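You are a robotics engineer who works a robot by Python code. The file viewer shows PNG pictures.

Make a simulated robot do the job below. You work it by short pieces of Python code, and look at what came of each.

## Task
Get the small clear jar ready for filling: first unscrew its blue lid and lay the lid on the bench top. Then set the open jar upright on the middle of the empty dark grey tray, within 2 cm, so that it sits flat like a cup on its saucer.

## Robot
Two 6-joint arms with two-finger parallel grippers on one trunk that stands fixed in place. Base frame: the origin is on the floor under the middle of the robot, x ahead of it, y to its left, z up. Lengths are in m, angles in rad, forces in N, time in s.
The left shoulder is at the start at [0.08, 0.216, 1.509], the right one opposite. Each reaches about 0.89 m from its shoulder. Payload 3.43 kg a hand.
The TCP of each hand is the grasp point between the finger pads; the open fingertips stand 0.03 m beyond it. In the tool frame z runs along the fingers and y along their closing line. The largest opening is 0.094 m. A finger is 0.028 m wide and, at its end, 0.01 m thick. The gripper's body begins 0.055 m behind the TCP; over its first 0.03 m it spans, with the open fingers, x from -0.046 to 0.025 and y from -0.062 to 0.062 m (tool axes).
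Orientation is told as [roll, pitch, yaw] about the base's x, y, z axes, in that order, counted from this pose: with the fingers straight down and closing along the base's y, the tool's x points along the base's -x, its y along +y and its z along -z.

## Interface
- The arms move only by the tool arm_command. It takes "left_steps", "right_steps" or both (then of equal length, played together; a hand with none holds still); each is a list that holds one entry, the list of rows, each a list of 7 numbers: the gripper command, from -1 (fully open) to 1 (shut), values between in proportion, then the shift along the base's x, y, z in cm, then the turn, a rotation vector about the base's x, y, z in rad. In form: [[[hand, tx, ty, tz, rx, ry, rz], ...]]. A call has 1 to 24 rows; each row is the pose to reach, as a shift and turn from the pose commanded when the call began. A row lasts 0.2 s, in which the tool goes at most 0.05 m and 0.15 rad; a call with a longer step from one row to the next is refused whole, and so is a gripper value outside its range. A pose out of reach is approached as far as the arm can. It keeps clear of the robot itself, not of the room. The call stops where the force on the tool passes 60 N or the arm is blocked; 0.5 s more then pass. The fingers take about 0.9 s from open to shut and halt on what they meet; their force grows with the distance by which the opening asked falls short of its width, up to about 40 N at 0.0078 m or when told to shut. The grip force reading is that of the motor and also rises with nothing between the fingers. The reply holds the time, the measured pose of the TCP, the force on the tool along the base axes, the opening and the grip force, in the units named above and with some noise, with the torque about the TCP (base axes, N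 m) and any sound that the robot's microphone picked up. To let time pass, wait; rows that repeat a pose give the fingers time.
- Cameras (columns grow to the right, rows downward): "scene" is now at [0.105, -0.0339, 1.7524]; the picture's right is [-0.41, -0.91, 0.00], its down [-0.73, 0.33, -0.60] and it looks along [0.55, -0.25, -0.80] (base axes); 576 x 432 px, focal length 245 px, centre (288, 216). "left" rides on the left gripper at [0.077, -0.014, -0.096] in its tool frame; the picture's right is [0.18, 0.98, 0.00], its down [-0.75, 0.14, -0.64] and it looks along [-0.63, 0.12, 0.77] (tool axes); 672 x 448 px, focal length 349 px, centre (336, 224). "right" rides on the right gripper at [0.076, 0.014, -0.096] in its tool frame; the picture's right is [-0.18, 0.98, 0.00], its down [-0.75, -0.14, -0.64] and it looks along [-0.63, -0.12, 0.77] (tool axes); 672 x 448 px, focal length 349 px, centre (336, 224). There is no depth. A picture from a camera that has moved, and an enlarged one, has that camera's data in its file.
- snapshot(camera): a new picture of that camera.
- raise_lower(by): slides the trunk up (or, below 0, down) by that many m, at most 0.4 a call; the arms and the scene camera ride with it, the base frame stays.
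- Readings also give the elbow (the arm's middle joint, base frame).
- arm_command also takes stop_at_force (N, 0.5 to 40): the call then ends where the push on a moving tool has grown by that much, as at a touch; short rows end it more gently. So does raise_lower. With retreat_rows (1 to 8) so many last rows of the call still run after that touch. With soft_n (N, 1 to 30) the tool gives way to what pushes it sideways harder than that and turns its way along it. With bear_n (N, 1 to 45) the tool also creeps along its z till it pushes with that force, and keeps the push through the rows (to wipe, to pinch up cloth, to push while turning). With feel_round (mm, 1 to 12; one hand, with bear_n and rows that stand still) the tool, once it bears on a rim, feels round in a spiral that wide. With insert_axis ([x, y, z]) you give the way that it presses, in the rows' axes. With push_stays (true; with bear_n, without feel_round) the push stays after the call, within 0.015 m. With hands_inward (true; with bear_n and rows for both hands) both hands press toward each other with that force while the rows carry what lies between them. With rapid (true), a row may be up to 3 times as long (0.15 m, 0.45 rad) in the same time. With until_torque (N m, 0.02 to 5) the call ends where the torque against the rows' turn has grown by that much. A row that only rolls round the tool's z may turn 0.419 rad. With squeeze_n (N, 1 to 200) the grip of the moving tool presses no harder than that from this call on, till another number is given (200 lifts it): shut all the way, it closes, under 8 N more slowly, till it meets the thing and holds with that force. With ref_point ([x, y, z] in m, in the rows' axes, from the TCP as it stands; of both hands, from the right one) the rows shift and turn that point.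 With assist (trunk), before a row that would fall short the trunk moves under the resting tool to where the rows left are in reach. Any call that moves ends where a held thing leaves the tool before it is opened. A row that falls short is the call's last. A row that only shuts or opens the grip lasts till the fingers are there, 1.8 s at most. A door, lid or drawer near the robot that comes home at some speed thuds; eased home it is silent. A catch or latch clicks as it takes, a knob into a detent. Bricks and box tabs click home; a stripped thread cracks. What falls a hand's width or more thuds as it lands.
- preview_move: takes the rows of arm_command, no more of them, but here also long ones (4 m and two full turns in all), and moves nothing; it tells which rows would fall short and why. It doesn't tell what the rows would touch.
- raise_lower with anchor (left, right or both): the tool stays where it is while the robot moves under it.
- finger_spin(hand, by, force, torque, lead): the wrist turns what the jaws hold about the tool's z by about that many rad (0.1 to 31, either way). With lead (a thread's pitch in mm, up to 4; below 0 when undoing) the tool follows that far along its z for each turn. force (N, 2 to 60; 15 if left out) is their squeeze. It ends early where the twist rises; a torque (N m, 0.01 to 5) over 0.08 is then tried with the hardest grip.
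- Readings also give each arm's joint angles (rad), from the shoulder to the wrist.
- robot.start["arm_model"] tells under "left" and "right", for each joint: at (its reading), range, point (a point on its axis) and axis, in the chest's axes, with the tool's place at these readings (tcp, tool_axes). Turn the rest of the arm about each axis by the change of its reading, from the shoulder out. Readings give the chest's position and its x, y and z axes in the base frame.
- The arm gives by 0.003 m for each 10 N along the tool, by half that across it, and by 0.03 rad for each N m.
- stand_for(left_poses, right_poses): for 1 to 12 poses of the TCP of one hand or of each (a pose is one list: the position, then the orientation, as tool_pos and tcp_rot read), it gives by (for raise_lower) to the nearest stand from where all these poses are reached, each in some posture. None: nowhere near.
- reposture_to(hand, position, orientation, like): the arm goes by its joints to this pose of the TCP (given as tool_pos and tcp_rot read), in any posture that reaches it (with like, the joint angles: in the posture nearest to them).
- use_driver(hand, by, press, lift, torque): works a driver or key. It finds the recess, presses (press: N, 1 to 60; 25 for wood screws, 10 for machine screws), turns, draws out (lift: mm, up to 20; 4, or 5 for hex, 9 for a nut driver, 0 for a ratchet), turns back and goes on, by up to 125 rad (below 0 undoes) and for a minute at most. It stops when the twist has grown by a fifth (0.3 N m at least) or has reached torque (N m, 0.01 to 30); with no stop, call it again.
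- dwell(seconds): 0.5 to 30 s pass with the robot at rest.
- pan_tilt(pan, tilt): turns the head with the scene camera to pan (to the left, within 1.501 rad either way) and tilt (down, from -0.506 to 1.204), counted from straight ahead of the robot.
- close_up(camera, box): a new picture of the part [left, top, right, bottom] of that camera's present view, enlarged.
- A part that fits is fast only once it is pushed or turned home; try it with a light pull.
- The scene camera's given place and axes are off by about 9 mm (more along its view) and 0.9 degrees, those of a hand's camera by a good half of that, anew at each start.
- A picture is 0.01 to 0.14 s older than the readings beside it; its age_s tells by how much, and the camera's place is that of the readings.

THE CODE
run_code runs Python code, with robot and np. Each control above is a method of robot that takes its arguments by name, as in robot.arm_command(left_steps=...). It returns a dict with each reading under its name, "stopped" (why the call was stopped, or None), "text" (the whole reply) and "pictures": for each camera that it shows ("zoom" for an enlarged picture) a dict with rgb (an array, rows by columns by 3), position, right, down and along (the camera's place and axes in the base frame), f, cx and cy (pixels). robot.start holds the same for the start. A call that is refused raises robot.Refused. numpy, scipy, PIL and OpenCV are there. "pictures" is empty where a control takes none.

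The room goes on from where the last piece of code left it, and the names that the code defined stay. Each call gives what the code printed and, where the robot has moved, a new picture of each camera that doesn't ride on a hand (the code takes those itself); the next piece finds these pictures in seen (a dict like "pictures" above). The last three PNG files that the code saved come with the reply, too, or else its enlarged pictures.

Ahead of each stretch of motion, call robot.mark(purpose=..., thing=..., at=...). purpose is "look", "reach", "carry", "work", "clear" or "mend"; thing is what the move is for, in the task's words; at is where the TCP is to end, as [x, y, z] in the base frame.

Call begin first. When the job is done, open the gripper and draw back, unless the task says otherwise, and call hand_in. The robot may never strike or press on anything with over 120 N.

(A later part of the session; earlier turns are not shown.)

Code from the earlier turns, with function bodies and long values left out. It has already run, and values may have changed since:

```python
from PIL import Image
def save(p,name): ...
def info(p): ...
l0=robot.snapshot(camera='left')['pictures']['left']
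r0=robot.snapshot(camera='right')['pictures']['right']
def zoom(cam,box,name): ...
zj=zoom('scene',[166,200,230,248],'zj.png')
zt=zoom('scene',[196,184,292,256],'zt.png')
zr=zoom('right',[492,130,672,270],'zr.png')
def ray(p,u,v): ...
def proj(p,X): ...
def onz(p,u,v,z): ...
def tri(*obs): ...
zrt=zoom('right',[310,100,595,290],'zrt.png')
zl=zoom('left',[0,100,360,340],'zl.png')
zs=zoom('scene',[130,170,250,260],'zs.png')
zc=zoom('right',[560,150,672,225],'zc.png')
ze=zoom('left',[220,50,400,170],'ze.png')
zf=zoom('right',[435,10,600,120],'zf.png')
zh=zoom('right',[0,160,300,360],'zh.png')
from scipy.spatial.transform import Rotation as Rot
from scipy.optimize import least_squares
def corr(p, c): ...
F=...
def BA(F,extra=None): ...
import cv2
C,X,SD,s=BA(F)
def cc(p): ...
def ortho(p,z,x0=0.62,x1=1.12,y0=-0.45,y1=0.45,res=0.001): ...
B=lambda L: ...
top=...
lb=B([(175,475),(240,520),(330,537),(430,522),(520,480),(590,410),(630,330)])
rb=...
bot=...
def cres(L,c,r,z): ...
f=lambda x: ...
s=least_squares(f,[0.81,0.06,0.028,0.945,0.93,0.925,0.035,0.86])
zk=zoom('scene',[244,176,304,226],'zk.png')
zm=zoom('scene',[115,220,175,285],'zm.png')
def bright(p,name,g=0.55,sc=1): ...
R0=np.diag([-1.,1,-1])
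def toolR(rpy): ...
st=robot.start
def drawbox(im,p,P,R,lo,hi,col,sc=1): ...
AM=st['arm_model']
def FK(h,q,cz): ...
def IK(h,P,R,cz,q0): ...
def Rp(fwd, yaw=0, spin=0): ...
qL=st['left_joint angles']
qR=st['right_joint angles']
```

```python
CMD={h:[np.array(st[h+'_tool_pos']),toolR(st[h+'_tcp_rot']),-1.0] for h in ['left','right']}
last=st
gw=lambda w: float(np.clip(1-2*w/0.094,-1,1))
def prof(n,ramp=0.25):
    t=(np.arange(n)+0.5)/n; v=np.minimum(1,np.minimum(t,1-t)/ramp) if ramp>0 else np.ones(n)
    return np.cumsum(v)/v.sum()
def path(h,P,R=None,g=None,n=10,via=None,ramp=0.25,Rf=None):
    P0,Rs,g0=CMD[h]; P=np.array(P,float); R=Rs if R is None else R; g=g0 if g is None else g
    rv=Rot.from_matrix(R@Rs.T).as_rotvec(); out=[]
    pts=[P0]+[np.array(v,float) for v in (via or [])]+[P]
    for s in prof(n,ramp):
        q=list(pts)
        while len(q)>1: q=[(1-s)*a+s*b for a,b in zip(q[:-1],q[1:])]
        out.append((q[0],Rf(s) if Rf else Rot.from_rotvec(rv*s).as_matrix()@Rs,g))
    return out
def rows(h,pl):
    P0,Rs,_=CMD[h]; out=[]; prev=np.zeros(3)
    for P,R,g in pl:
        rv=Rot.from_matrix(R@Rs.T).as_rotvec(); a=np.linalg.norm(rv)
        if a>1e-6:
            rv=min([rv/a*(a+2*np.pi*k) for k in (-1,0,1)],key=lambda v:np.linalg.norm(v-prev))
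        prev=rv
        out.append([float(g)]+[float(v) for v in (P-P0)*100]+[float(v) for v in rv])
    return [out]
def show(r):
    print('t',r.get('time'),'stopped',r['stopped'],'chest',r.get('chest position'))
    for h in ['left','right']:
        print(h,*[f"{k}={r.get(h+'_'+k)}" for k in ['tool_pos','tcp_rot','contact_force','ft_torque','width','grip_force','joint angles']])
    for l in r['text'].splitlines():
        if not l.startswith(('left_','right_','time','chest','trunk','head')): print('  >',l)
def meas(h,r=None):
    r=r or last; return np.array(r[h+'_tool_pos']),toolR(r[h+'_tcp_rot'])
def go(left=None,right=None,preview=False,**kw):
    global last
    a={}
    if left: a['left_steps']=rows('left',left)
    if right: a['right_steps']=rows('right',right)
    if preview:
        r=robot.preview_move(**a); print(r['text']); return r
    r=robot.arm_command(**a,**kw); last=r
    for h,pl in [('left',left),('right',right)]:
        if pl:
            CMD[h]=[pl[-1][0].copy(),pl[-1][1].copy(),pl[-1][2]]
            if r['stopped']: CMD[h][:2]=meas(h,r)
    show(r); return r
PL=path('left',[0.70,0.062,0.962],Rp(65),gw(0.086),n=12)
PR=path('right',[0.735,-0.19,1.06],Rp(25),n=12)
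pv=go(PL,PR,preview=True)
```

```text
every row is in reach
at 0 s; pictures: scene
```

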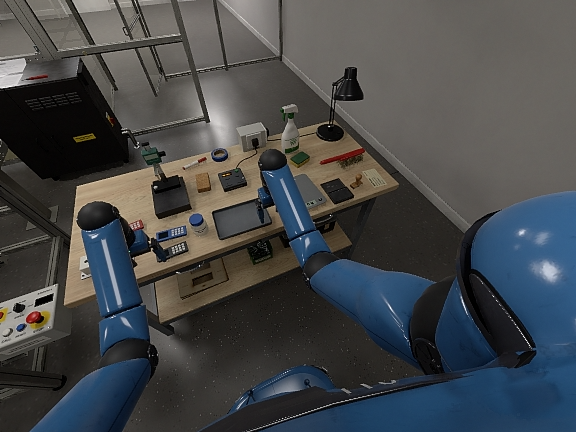

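```python
robot.mark(purpose='reach',thing='small clear jar',at=[0.80,0.06,0.905])
r=go(PL,PR)
def snap(c,name=None):
    p=robot.snapshot(camera=c)['pictures'][c]; p['cam']=c
    if name: save(p,name)
    return p
def zoom(cam,box,name=None):
    p=robot.close_up(camera=cam,box=[int(round(b)) for b in box])['pictures']['zoom']; p['cam']=cam
    if name: save(p,name)
    return p
st1=r
l1=snap('left','l1.png'); r1=snap('right','r1.png')
s1=zoom('scene',[150,190,290,295],'s1.png')
s1h=zoom('scene',[165,225,237,279])
s1t=zoom('scene',[196,184,292,256])
```

```text
t 2.9 stopped None chest [0.0, -0.0008, 1.5087]
left tool_pos=[0.7001, 0.0618, 0.9618] tcp_rot=[0.01, -1.133, -0.002] contact_force=[0.4, -0.9, 0.9] ft_torque=[-0.01, 0.01, 0.0] width=0.0862 grip_force=0.0 joint angles=[-0.342, 0.393, 0.0, 0.845, -1.196, -0.339, 1.323]
right tool_pos=[0.7338, -0.189, 1.0607] tcp_rot=[-0.005, -0.436, 0.001] contact_force=[1.2, -0.9, -0.2] ft_torque=[0.04, -0.01, -0.02] width=0.094 grip_force=0.0 joint angles=[-0.047, 0.648, 0.0, 1.052, -0.024, -1.265, 0.049]
  > left joints allow a turn about the tool's z of: [4.363, -1.571]
  > right joints allow a turn about the tool's z of: [2.967, -2.967]
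at 3 s; pictures: scene, l1.png, r1.png, s1.png
```

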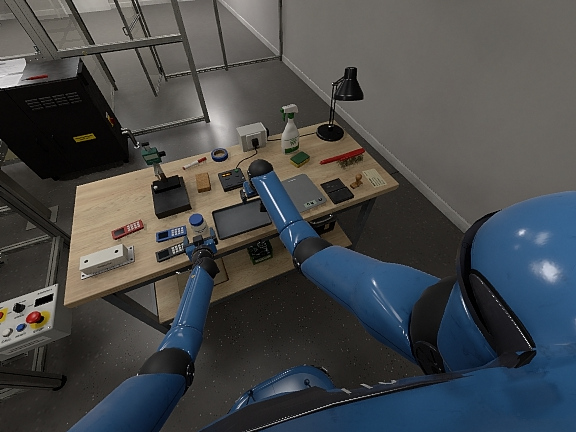

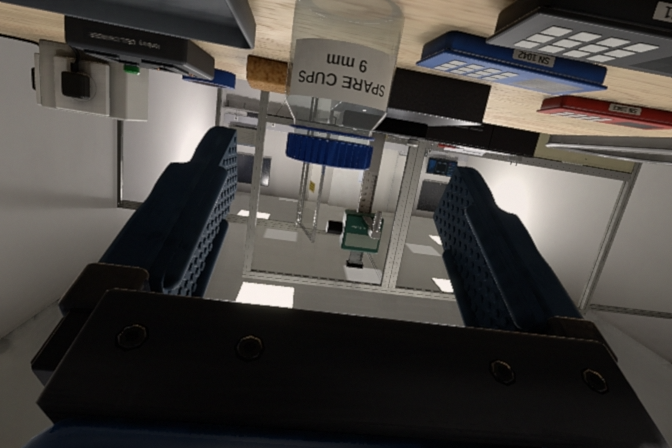

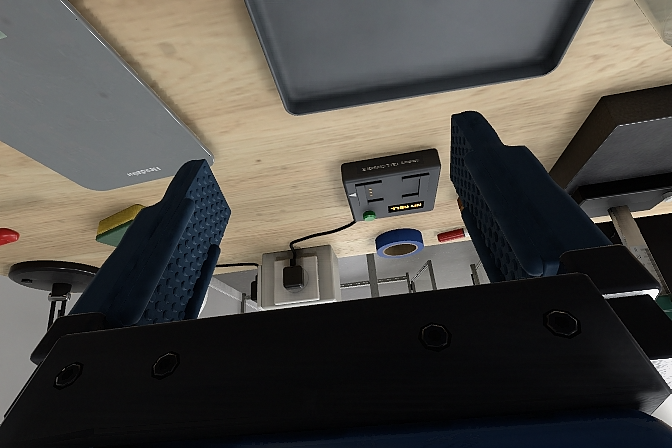

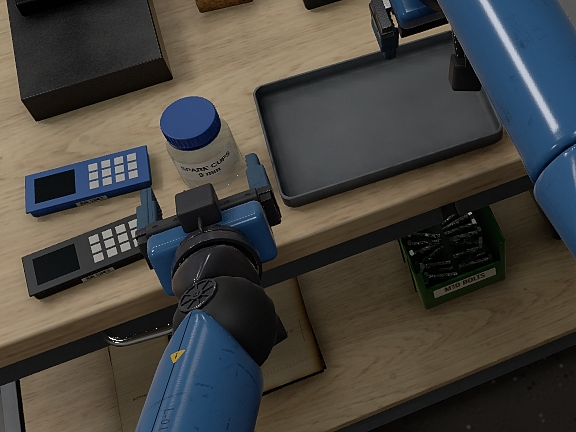

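```python
l1z=zoom('left',[205,0,475,180])
robot.mark(purpose='reach',thing='small clear jar',at=[0.80,0.06,0.905])
last=robot.raise_lower(by=-0.29,anchor='both'); show(last); st2=last
l2z=zoom('left',[205,0,475,180],'l2z.png')
l2=snap('left'); r2=snap('right'); s2=snap('scene')
def zoomat(cam,Xp,half,name=None):
    p=snap(cam); u,v=proj(cc(p),Xp); H,W=np.shape(p['rgb'])[:2]; hv=half*H/W
    u=np.clip(u,half,W-half); v=np.clip(v,hv,H-hv)
    return zoom(cam,[u-half,v-hv,u+half,v+hv],name)
s2h=zoomat('scene',[0.72,0.06,0.96],52,'s2h.png')
im=bright(s1h,'s1h.png',sc=2).copy()
P,R=meas('left',st1)
drawbox(im,cc(s1h),P,R,[-0.025,-0.04,-0.085],[0.025,0.04,-0.055],(255,255,0),2)
drawbox(im,cc(s1h),P,R,[-0.046,-0.013,-0.085],[-0.025,0.013,-0.055],(0,255,0),2)
Image.fromarray(im).save('s1h.png')
```

```text
t 7.6 stopped None chest [0.0004, 0.0002, 1.2205]
left tool_pos=[0.7, 0.0624, 0.963] tcp_rot=[0.01, -1.133, -0.002] contact_force=[0.4, -0.2, 0.4] ft_torque=[-0.03, 0.01, 0.02] width=0.0862 grip_force=0.0 joint angles=[-0.342, 0.407, 0.0, 1.761, -0.356, -1.086, 0.319]
right tool_pos=[0.7345, -0.1889, 1.0603] tcp_rot=[-0.005, -0.436, 0.001] contact_force=[0.1, 0.8, 0.6] ft_torque=[0.0, 0.01, 0.0] width=0.094 grip_force=0.1 joint angles=[-0.047, 0.97, 0.0, 1.398, -0.024, -1.932, 0.033]
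at 8 s; pictures: scene, l2z.png, s2h.png, s1h.png
```

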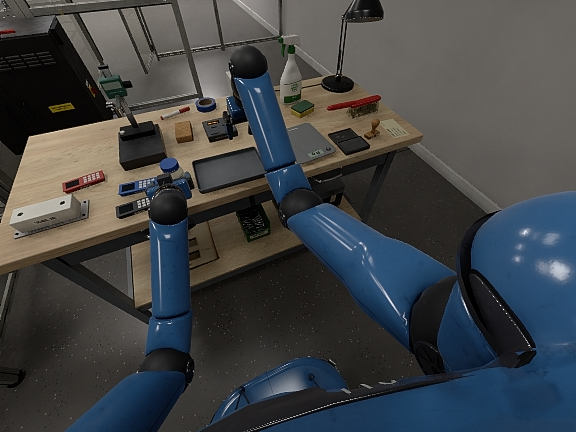

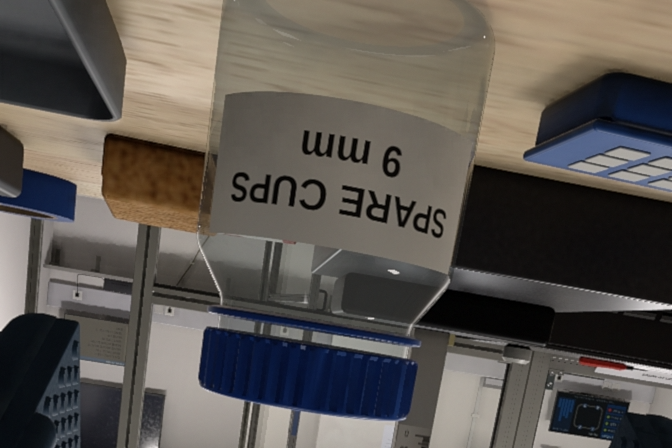

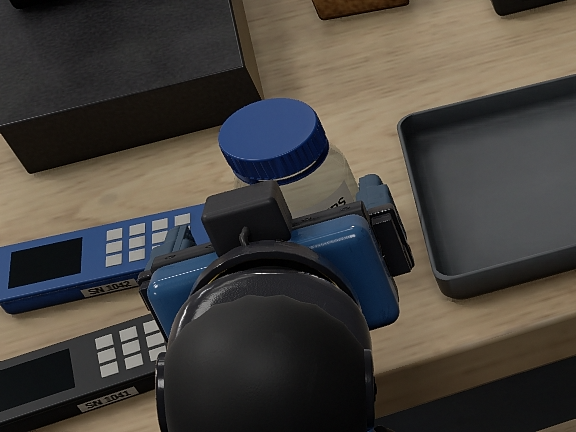

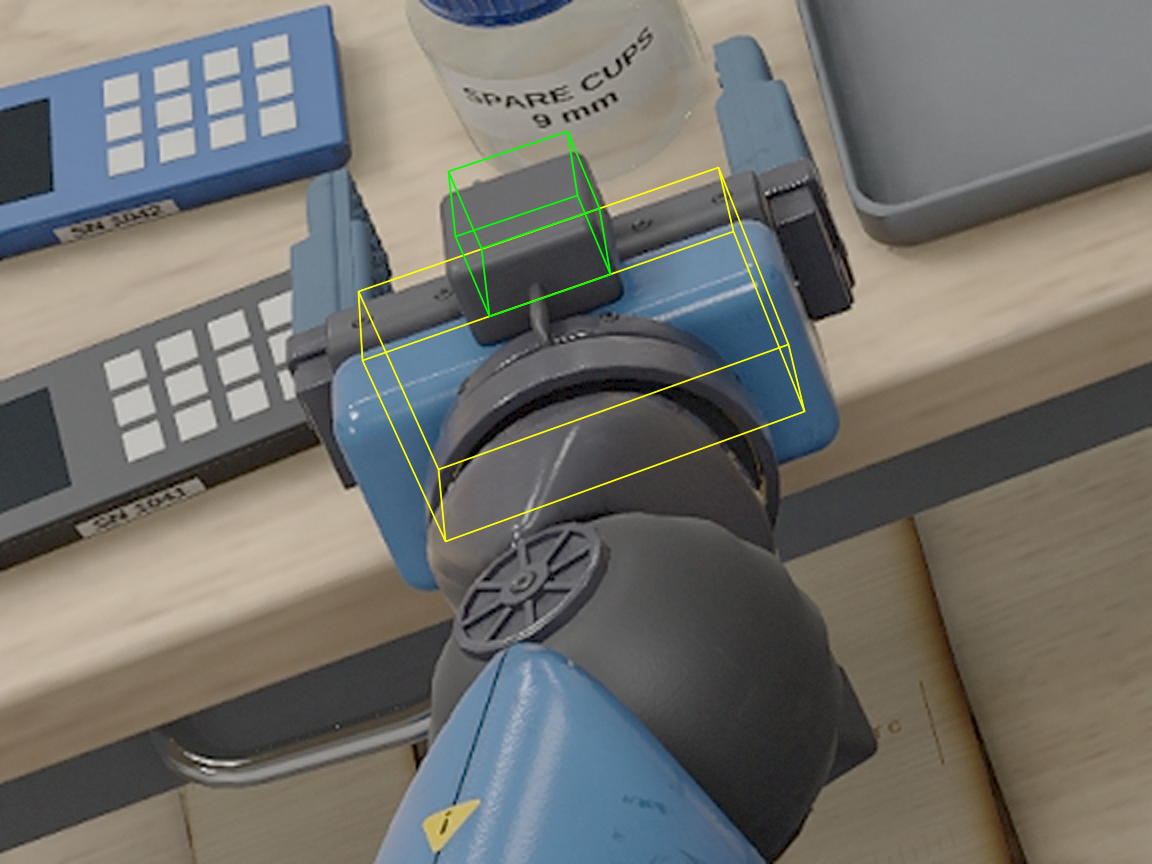

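```python
lf=zoom('left',[180,70,516,294]); rf=zoom('right',[160,70,496,294])
a=bright(lf,'/tmp/a.png',0.5,2)[:560]; b=bright(rf,'/tmp/b.png',0.45,2)[:560]
Image.fromarray(np.vstack([a,b])).save('fing.png')
r2z=zoom('right',[235,0,605,247],'r2z.png')
s2t=zoom('scene',[175,110,295,200],'s2t.png')
P1,R1=meas('left',st1);P2,R2=meas('left',st2)
def intool(p,P,R):
    q=dict(p); q['position']=R.T@(np.array(p['position'])-P)
    for k in ['right','down','along']: q[k]=R.T@np.array(p[k])
    return q
for a,b in [((441,200),(205,198)),((585,152),(273,179))]:
    print(tri((intool(cc(s1h),P1,R1),a[0]/2,a[1]/2),(intool(cc(s2h),P2,R2),*b)))
print(proj(cc(l2z),X['9']),proj(cc(l2z),X['S']),proj(cc(l2z),X['bFR']),proj(cc(l2z),X['bNR']))
```

```text
(array([-0.0473,  0.015 , -0.0696]), [0.0001830479274061996, 0.00018304792740617422])
(array([-0.0483, -0.0158, -0.072 ]), [0.0006474003301327776, 0.0006474003301327699])
[383.754  178.0983] [231.5426 202.9378] [519.2006 162.5967] [593.4931 131.8259]
at 8 s; pictures: fing.png, r2z.png, s2t.png
```

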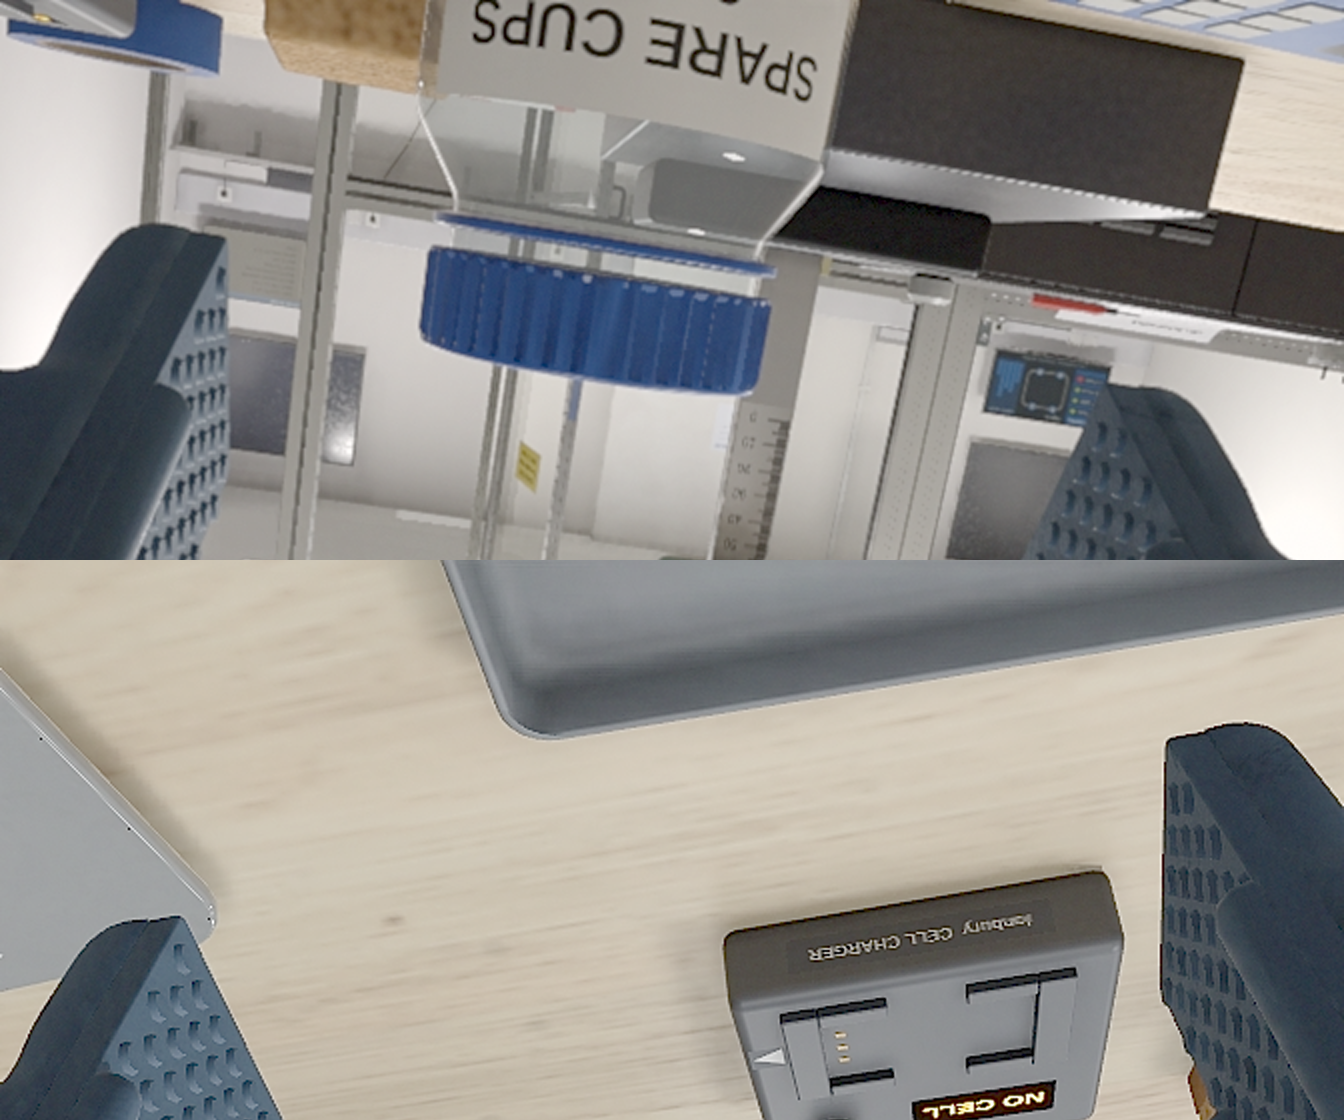

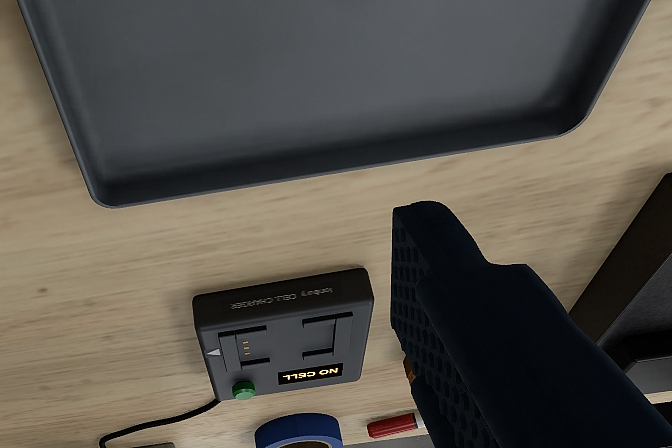

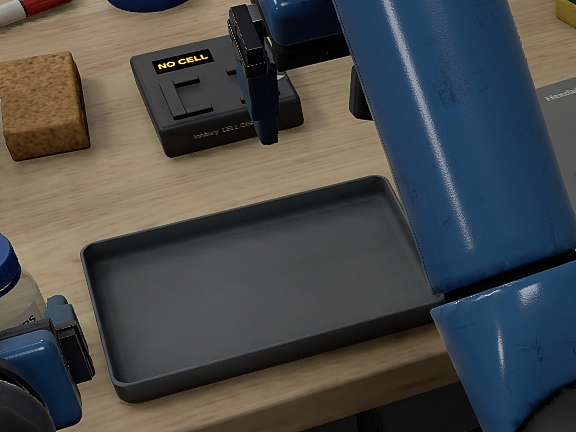

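```python
F['9']+=[(l2z,391,160)]
F['S']+=[(l2z,240,187),(s2h,342,201)]
F['bFR']+=[(l2z,524,157)]
F['bNR']+=[(l2z,597,118)]
F['bsFL']+=[(s2h,8,252)];F['bsFR']+=[(s2h,81,237)];F['bsNR']+=[(s2h,81,272)];F['bsNL']+=[(s2h,8,288)]
F['dFR']+=[(l1,486,42)]
# charger display corners
F['cFL']=[(s2t,152,61),(zs,438,19),(r2z,342,375)]
F['cFR']=[(s2t,208,49),(zs,483,8),(r2z,279,385)]
F['cNR']=[(s2t,213,62),(zs,489,24),(r2z,277,373)]
F['cNL']=[(s2t,156,75),(zs,443,36),(r2z,343,362)]
PL0,RL0=meas('left',st);PR0,RR0=meas('right',st);PR2,RR2=meas('right',st2)
def onplane(p,u,v,ax,val):
    o,d=ray(p,u,v); return o+d*(val-o[ax])/d[ax]
def handpts(C):
    tl=intool(corr(lf,C['left']),P2,R2); tr=intool(corr(rf,C['right']),PR2,RR2)
    tips=[onplane(tl,226/2,238/2,2,0.03),onplane(tl,1110/2,384/2,2,0.03),onplane(tr,181/2,(916-560)/2,2,0.03),onplane(tr,1167/2,(741-560)/2,2,0.03)]
    tl=intool(corr(l0,C['left']),PL0,RL0); tr=intool(corr(r0,C['right']),PR0,RR0)
    scr=[onplane(tl,131.5,337,0,0.025),onplane(tl,595.5,381,0,0.025),onplane(tr,68,374.5,0,0.025),onplane(tr,562,323.5,0,0.025)]
    return np.array(tips),np.array(scr)
print(handpts(C))
def extra(X,C):
    t,sc=handpts(C); r=[]
    r+=[(t[0,1]+t[1,1])/0.0004,(t[2,1]+t[3,1])/0.0004,(t[1,1]-t[0,1]-0.0862)/0.001,(t[3,1]-t[2,1]-0.094)/0.001]
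    r+=list((t[:,0]-t[:,0].mean())/0.0003)+[(t[:,0].mean()-0.007)/0.002]
    r+=list((np.abs(sc[:,1])-np.abs(sc[:,1]).mean())/0.0002)+list((sc[:,2]-sc[:,2].mean())/0.0002)
    r+=list((proj(corr(zm,C['scene']),PL0+RL0@sc[0])-[300,205.5])/2)+list((proj(corr(zk,C['scene']),PR0+RR0@sc[3])-[217,265])/2)
    return r
C,X,SD,s=BA(F,extra); print(C,s.cost); print(handpts(C))
for n in ['bFR','S','9','lidFR','cNL']: print(n,X[n],SD[n])
print({n:[np.round(proj(cc(p),X[n])-[u,v],1).tolist() for p,u,v in F[n]] for n in ['9','S','bFR','bNR','dFR','cFL']})
top2=top+[(s2h,*a) for a in [(219,138),(229,116),(252,102),(280,98),(305,104),(318,121),(308,142),(284,155),(255,160),(230,154)]]
def silh(p,u,v,c):
    o,d=ray(cc(p),u,v); t=((c-o[:2])@d[:2])/(d[:2]@d[:2]); Q=o+t*d
    return np.linalg.norm(Q[:2]-c),Q[2]
def front(p,u,v,c,r):
    o,d=ray(cc(p),u,v); a=d[:2]@d[:2]; b=(o[:2]-c)@d[:2]; k=(o[:2]-c)@(o[:2]-c)-r*r
    return o+d*(-b-np.sqrt(max(b*b-a*k,0)))/a
def f(x):
    c=x[:2]
    r=cres(top2,c,x[2],x[3])+cres(lb,c,x[2],x[4])+cres(bot,c,x[5],x[6])
    r+=[3*(silh(l2z,u,v,c)[0]-x[7]) for u,v in [(201,355),(414,390)]]
    r+=[3*(silh(l2z,u,v,c)[0]-x[8]) for u,v in [(217,50),(201,200),(490,70),(459,240)]]
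    return r
s=least_squares(f,[0.81,0.06,0.028,0.945,0.93,0.032,0.86,0.027,0.032]); JX=s.x; print(s.x,np.abs(s.fun).max(),s.fun.std())
c=JX[:2]
print('lid top/bottom',front(l2z,300,411,c,JX[7]),front(l2z,311,343,c,JX[7]),'shoulder',silh(l2z,197,235,c),silh(l2z,451,279,c),'neck',silh(l2z,221,298,c),silh(l2z,414,325,c),'ring',silh(l2z,208,309,c),silh(l2z,421,344,c),'low',silh(l2z,494,40,c))
print('device bottom',onplane(cc(l2z),625,71,0,X['bNR'][0]+0.001))
for z in [0.878,0.882]:
    print(z,'scene',[onz(cc(s2t),u,v,z)[:2] for u,v in [(85,275),(108,365),(110,238),(360,177),(145,384),(420,301),(400,205)]])
    print(z,'right',[onz(cc(r2z),u,v,z)[:2] for u,v in [(625,50),(150,204),(520,142),(38,50),(80,165)]], [onz(cc(zrt),u,v,z)[:2] for u,v in [(598,160),(100,157),(560,91),(60,230)]])
for z in [0.855,0.86]:
    print('edge',z,onz(cc(zt),500,262,z),onz(cc(zrt),100,78,z),onz(cc(zl),200,38,z),onz(cc(s2h),470,350,z),onz(cc(ze),336,366,z),onz(cc(zf),450,358,z))
zcam=zoomat('scene',r2['position'],40); im=bright(zcam,'zcam.png',sc=2).copy()
Rc=np.array([r2['right'],r2['down'],r2['along']]).T
drawbox(im,cc(zcam),np.array(r2['position']),Rc,[-0.014,-0.014,-0.025],[0.014,0.014,0],(0,255,0),2)
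Image.fromarray(im).save('zcam.png')
im=bright(s1t,'zcam1.png',sc=2).copy()
drawbox(im,cc(s1t),np.array(r1['position']),Rc,[-0.014,-0.014,-0.025],[0.014,0.014,0],(0,255,0),2)
Image.fromarray(im).save('zcam1.png')
```

```text
(array([[ 0.0157, -0.0424,  0.03  ],
       [ 0.0157,  0.0459,  0.03  ],
       [ 0.0131, -0.0518,  0.03  ],
       [ 0.0132,  0.0487,  0.03  ]]), array([[ 0.025 , -0.0397, -0.0651],
       [ 0.025 ,  0.0422, -0.0651],
       [ 0.025 , -0.0414, -0.0683],
       [ 0.025 ,  0.0406, -0.0681]]))
{'scene': array([ 0.0008, -0.0001,  0.0062,  0.0089, -0.0015, -0.0053]), 'left': array([-0.0003, -0.0051,  0.0026,  0.0011, -0.007 ,  0.0036]), 'right': array([ 0.0021, -0.0012,  0.0052, -0.004 ,  0.0005,  0.0071])} 37.95057319440521
(array([[ 0.0157, -0.0429,  0.03  ],
       [ 0.0156,  0.0435,  0.03  ],
       [ 0.015 , -0.048 ,  0.03  ],
       [ 0.0146,  0.0479,  0.03  ]]), array([[ 0.025 , -0.0401, -0.0632],
       [ 0.025 ,  0.0399, -0.0631],
       [ 0.025 , -0.0401, -0.0629],
       [ 0.025 ,  0.0402, -0.0632]]))
bFR [0.8545 0.1161 0.8736] [0.0016 0.0008 0.0008]
S [0.7837 0.0381 0.9049] [0.0012 0.0006 0.0008]
9 [0.7757 0.0686 0.8959] [0.0012 0.0005 0.0007]
lidFR [ 0.8484 -0.6583  0.8583] [0.0038 0.0042 0.004 ]
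cNL [ 1.0643 -0.1069  0.8898] [0.0053 0.001  0.0036]
{'9': [[-0.5, 0.1], [-0.3, -0.2], [0.0, 0.3]], 'S': [[-0.7, 0.7], [0.6, 0.8], [-2.8, -0.9], [-1.4, 1.2]], 'bFR': [[-1.4, 0.0], [0.1, -0.5], [-0.9, -0.3]], 'bNR': [[2.8, 1.2], [0.1, -1.4], [-0.0, 1.4], [0.6, 2.7]], 'dFR': [[0.8, -0.6], [0.2, 0.2], [1.1, -0.9]], 'cFL': [[-1.5, -1.4], [0.3, 2.2], [-1.0, -0.2]]}
[0.8069 0.06   0.0269 0.95   0.9352 0.0314 0.8621 0.0268 0.0311] 0.0020188763756752125 0.0006798729246115692
lid top/bottom [0.7801 0.0581 0.9492] [0.7801 0.0582 0.9343] shoulder (np.float64(0.030781633337944852), np.float64(0.9143487717325895)) (np.float64(0.031130508666438208), np.float64(0.9146006694048002)) neck (np.float64(0.02339873811948694), np.float64(0.927593230322153)) (np.float64(0.024316824416416225), np.float64(0.9264532887873231)) ring (np.float64(0.026170214665235322), np.float64(0.9306397347089951)) (np.float64(0.026826827255925976), np.float64(0.9306309962519561)) low (np.float64(0.03080301781247763), np.float64(0.8626232173640243))
device bottom [0.8085 0.1244 0.8609]
0.878 scene [array([ 0.8481, -0.0022]), array([0.7492, 0.0012]), array([ 0.8822, -0.0274]), array([ 0.876 , -0.2234]), array([ 0.7211, -0.018 ]), array([ 0.7222, -0.2165]), array([ 0.8302, -0.2405])]
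0.878 right [array([0.8407, 0.0011]), array([ 0.8781, -0.2144]), array([ 0.8833, -0.0291]), array([ 0.7847, -0.2385]), array([ 0.8442, -0.241 ])] [array([0.7598, 0.0034]), array([ 0.716 , -0.2135]), array([ 0.7215, -0.0197]), array([ 0.7514, -0.2383])]
0.882 scene [array([ 0.843 , -0.0024]), array([0.7448, 0.0009]), array([ 0.8769, -0.0275]), array([ 0.8707, -0.2221]), array([ 0.7168, -0.0181]), array([ 0.718 , -0.2153]), array([ 0.8253, -0.2391])]
0.882 right [array([ 0.837 , -0.0019]), array([ 0.8738, -0.2137]), array([ 0.8789, -0.0316]), array([ 0.782 , -0.2374]), array([ 0.8405, -0.2398])] [array([0.7568, 0.0009]), array([ 0.7136, -0.2133]), array([ 0.719 , -0.0219]), array([ 0.7486, -0.2378])]
edge 0.855 [ 0.6887 -0.2567  0.855 ] [ 0.69   -0.2084  0.855 ] [ 0.6961 -0.0077  0.855 ] [ 0.6875 -0.0033  0.855 ] [0.6901 0.2007 0.855 ] [ 0.6896 -0.0172  0.855 ]
edge 0.86 [ 0.6854 -0.2554  0.86  ] [ 0.6877 -0.2082  0.86  ] [ 0.6933 -0.0047  0.86  ] [ 0.6827 -0.0035  0.86  ] [0.6874 0.2006 0.86  ] [ 0.6872 -0.0198  0.86  ]
at 8 s; pictures: zcam.png, zcam1.png
```

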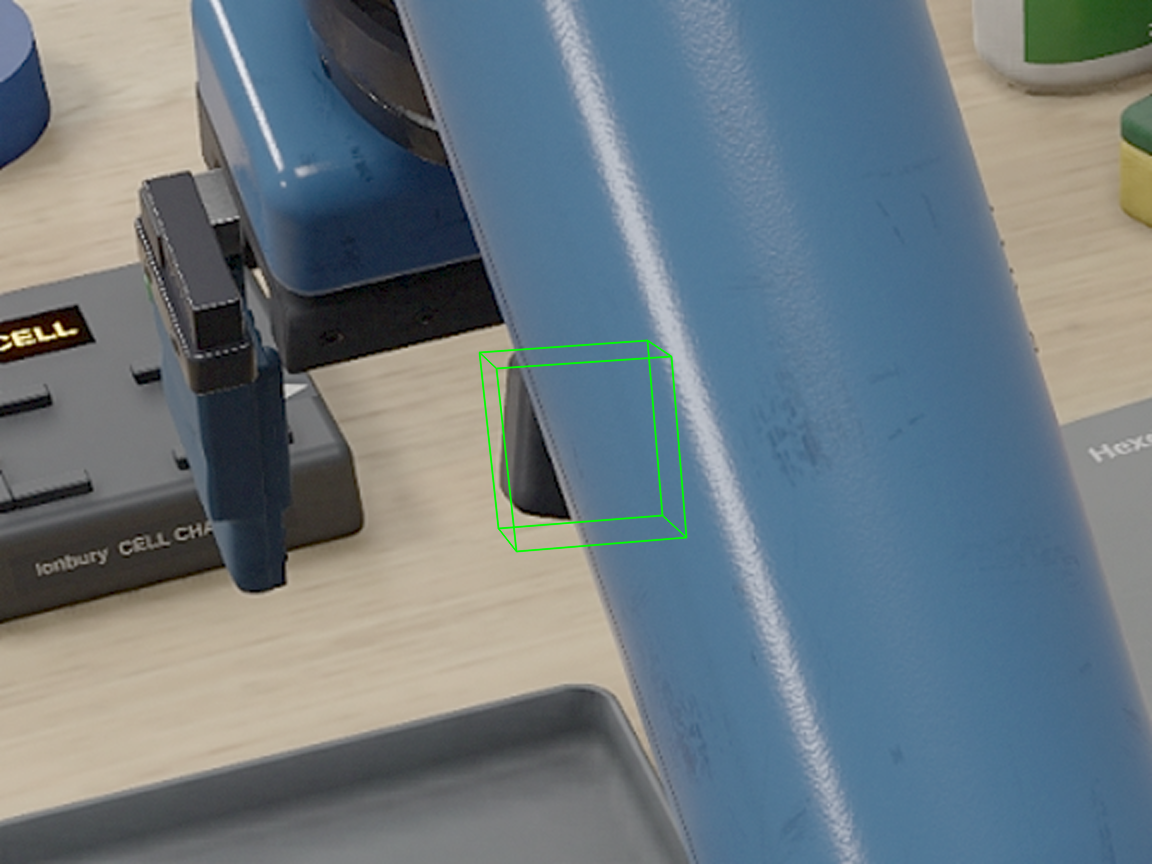

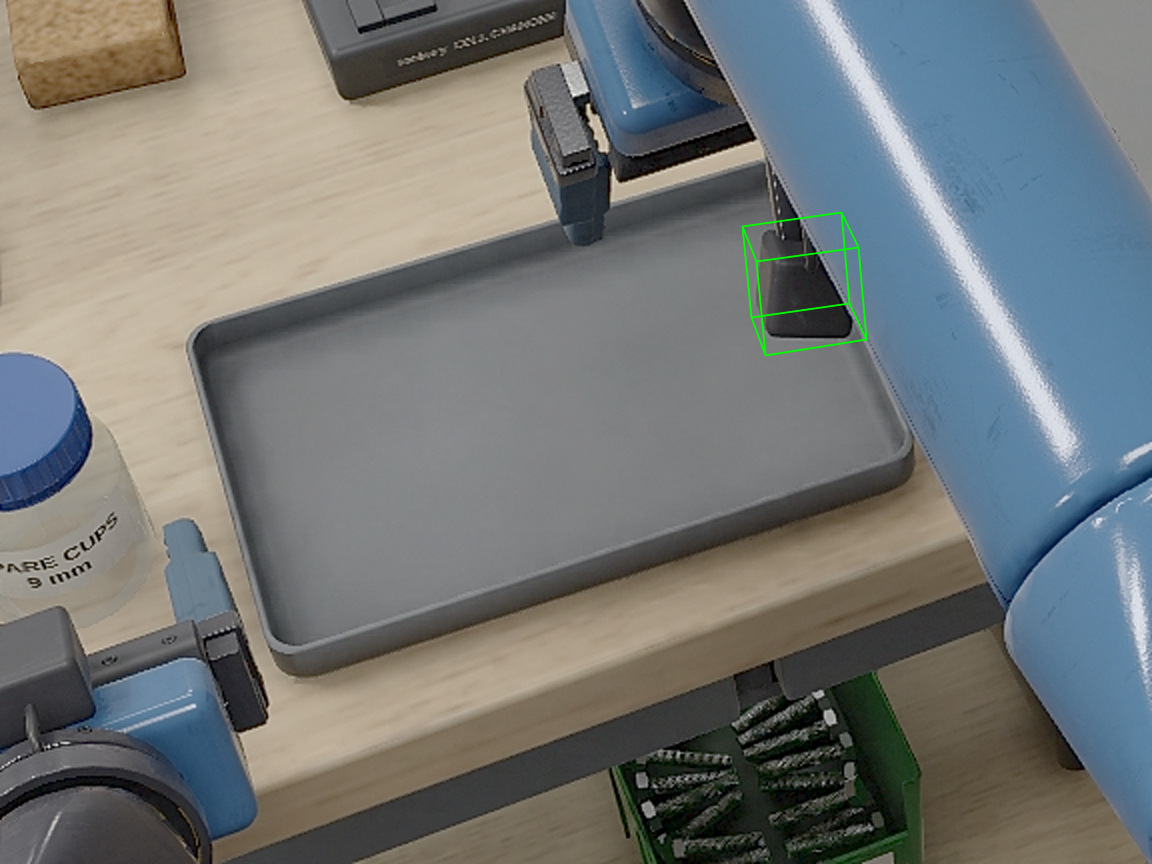

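```python
def extra(X,C):
    t,sc=handpts(C); r=[]
    r+=[(t[0,1]+t[1,1])/0.0004,(t[2,1]+t[3,1])/0.0004,(t[1,1]-t[0,1]-0.0862)/0.001,(t[3,1]-t[2,1]-0.094)/0.001]
    r+=list((t[:,0]-t[:,0].mean())/0.0003)+[(t[:,0].mean()-0.014)/0.002]
    r+=list((np.abs(sc[:,1])-np.abs(sc[:,1]).mean())/0.0002)+list((sc[:,2]-sc[:,2].mean())/0.0002)
    r+=list((proj(corr(zm,C['scene']),PL0+RL0@sc[0])-[300,205.5])/2)+list((proj(corr(zk,C['scene']),PR0+RR0@sc[3])-[217,265])/2)
    return r
C,X,SD,s=BA(F,extra); print(C,s.cost)
s=least_squares(f,JX); JX=s.x; print(JX)
G=np.array([JX[0]-0.012,JX[1],JX[3]-0.0465])
assert np.linalg.norm(G-[0.795,0.06,0.903])<0.003
robot.mark(purpose='reach',thing='small clear jar',at=G.tolist())
CMD['left'][0]=CMD['left'][0]+(P2-P1)
r=go(path('left',G,Rp(66),gw(0.080),n=9,ramp=0.35)); st3=r
l3=snap('left','l3.png'); s3=zoomat('scene',[0.79,0.06,0.92],48,'s3.png')
```

```text
{'scene': array([ 0.0007, -0.0001,  0.0063,  0.0087, -0.0013, -0.0054]), 'left': array([-0.0003, -0.0052,  0.0026,  0.0012, -0.0071,  0.0037]), 'right': array([ 0.0021, -0.0012,  0.0052, -0.0038,  0.0004,  0.007 ])} 34.8796091001218
[0.8068 0.06   0.0269 0.9499 0.9351 0.0314 0.862  0.0268 0.0311]
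t 9.9 stopped None chest [0.0003, 0.0002, 1.2206]
left tool_pos=[0.7959, 0.0603, 0.9029] tcp_rot=[-0.007, -1.146, 0.005] contact_force=[0.1, -0.7, -0.4] ft_torque=[-0.02, -0.03, 0.01] width=0.0799 grip_force=0.0 joint angles=[-0.284, 0.597, 0.0, 1.232, -0.387, -0.735, 0.414]
right tool_pos=[0.7351, -0.1892, 1.0606] tcp_rot=[-0.005, -0.436, 0.001] contact_force=[0.4, -0.1, -0.4] ft_torque=[0.01, 0.02, -0.01] width=0.094 grip_force=0.0 joint angles=[-0.047, 0.969, 0.0, 1.398, -0.024, -1.93, 0.033]
  > left joints allow a turn about the tool's z of: [3.316, -2.443]
at 10 s; pictures: scene, l3.png, s3.png
```

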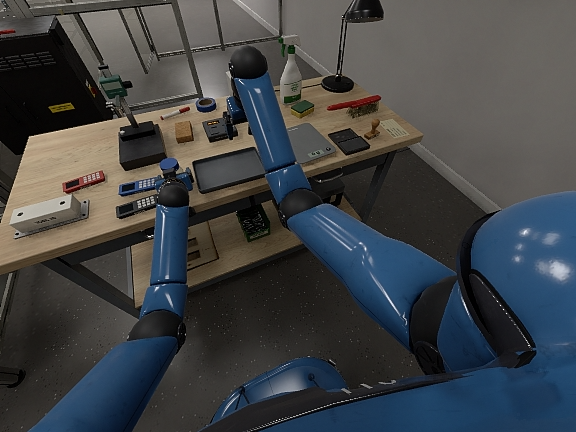

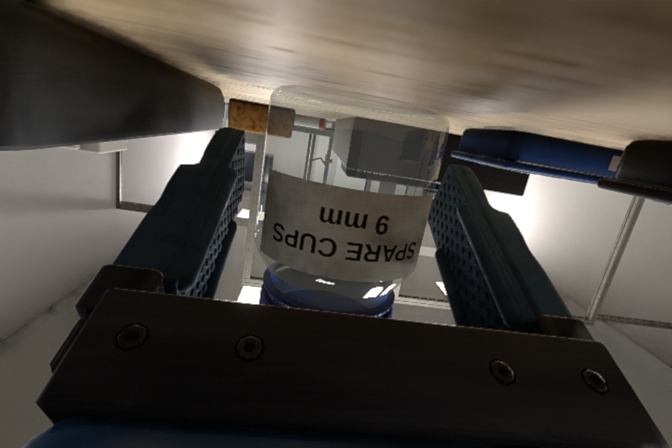

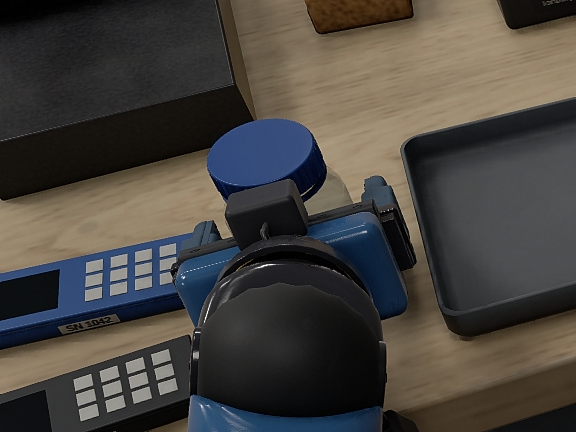

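```python
c=JX[:2]
print(silh(l3,268,110,c),silh(l3,261,200,c),silh(l3,447,135,c),silh(l3,424,230,c),proj(cc(l3),X['9']),front(l3,360,91,c,0.029))
def hold(h,g=None,n=1): return [(CMD[h][0].copy(),CMD[h][1].copy(),CMD[h][2] if g is None else g)]*n
robot.mark(purpose='reach',thing='small clear jar',at=G.tolist())
r=go(hold('left',1.0,1)); st4=r
l4=snap('left','l4.png'); s4=zoomat('scene',[0.79,0.06,0.92],48,'s4.png')
l4z=zoom('left',[200,70,530,290])
```

```text
(np.float64(0.03210074993861889), np.float64(0.8672057648658548)) (np.float64(0.031063707538099176), np.float64(0.8976643161945255)) (np.float64(0.029002085825416607), np.float64(0.8652718559542857)) (np.float64(0.029059072666156933), np.float64(0.8981486352567037)) [386.5282 234.0314] [0.7784 0.0542 0.8589]
t 11.1 stopped None chest [0.0002, 0.0002, 1.2206]
left tool_pos=[0.7956, 0.0596, 0.9032] tcp_rot=[0.004, -1.15, -0.007] contact_force=[-0.1, 0.2, 0.7] ft_torque=[-0.02, -0.01, 0.0] width=0.0629 grip_force=40.0 joint angles=[-0.288, 0.597, 0.0, 1.232, -0.393, -0.733, 0.417]
right tool_pos=[0.735, -0.1891, 1.0607] tcp_rot=[-0.005, -0.436, 0.001] contact_force=[0.2, 1.1, -0.6] ft_torque=[-0.04, -0.02, 0.0] width=0.094 grip_force=0.1 joint angles=[-0.047, 0.969, 0.0, 1.398, -0.024, -1.93, 0.033]
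  > left joints allow a turn about the tool's z of: [3.316, -2.443]
at 11 s; pictures: scene, l4.png, s4.png
```

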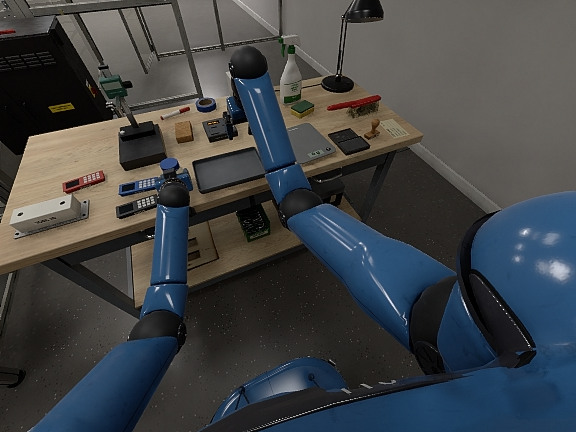

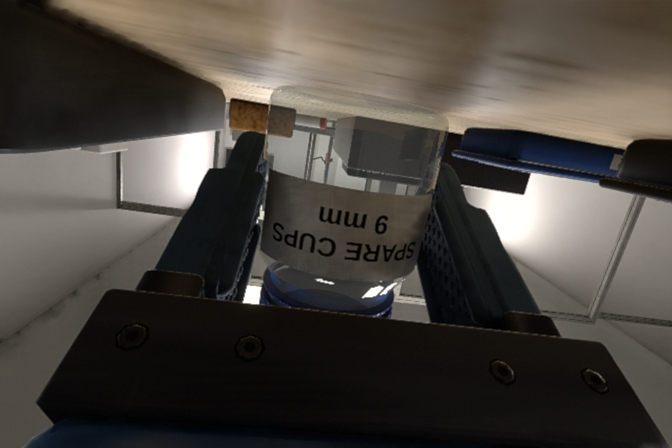

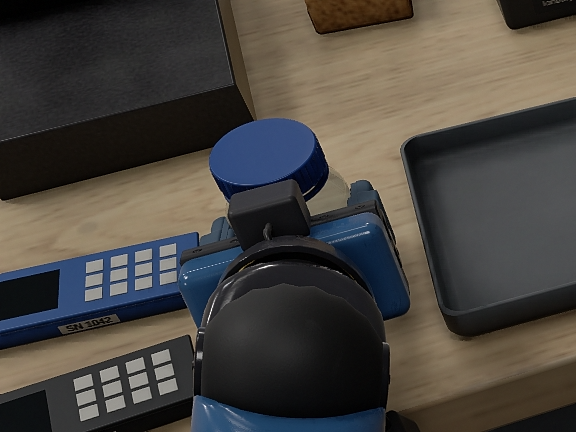

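```python
bright(l4z,'l4z.png',0.6,2); bright(l2z,'l2z.png',0.7,2)
l4d=zoom('left',[440,100,650,240]); bright(l4d,'l4d.png',0.5,2)
for n in ['bFR','bNR','bFL']: print(n,proj(cc(l4d),X[n])*2)
print(l4z['position'],l3['position'],l4['position'],l4['along'],l4z['along'],l3['along'])
```

```text
bFR [108.5272 356.517 ]
bNR [496.7827 426.9329]
bFL [1346.2804  558.7933]
[0.6768 0.0426 0.8738] [0.6771 0.0435 0.8737] [0.6768 0.0426 0.8738] [0.9574 0.1157 0.2644] [0.9574 0.1157 0.2644] [0.9588 0.1176 0.2587]
at 11 s; pictures: l4z.png, l2z.png, l4d.png
```

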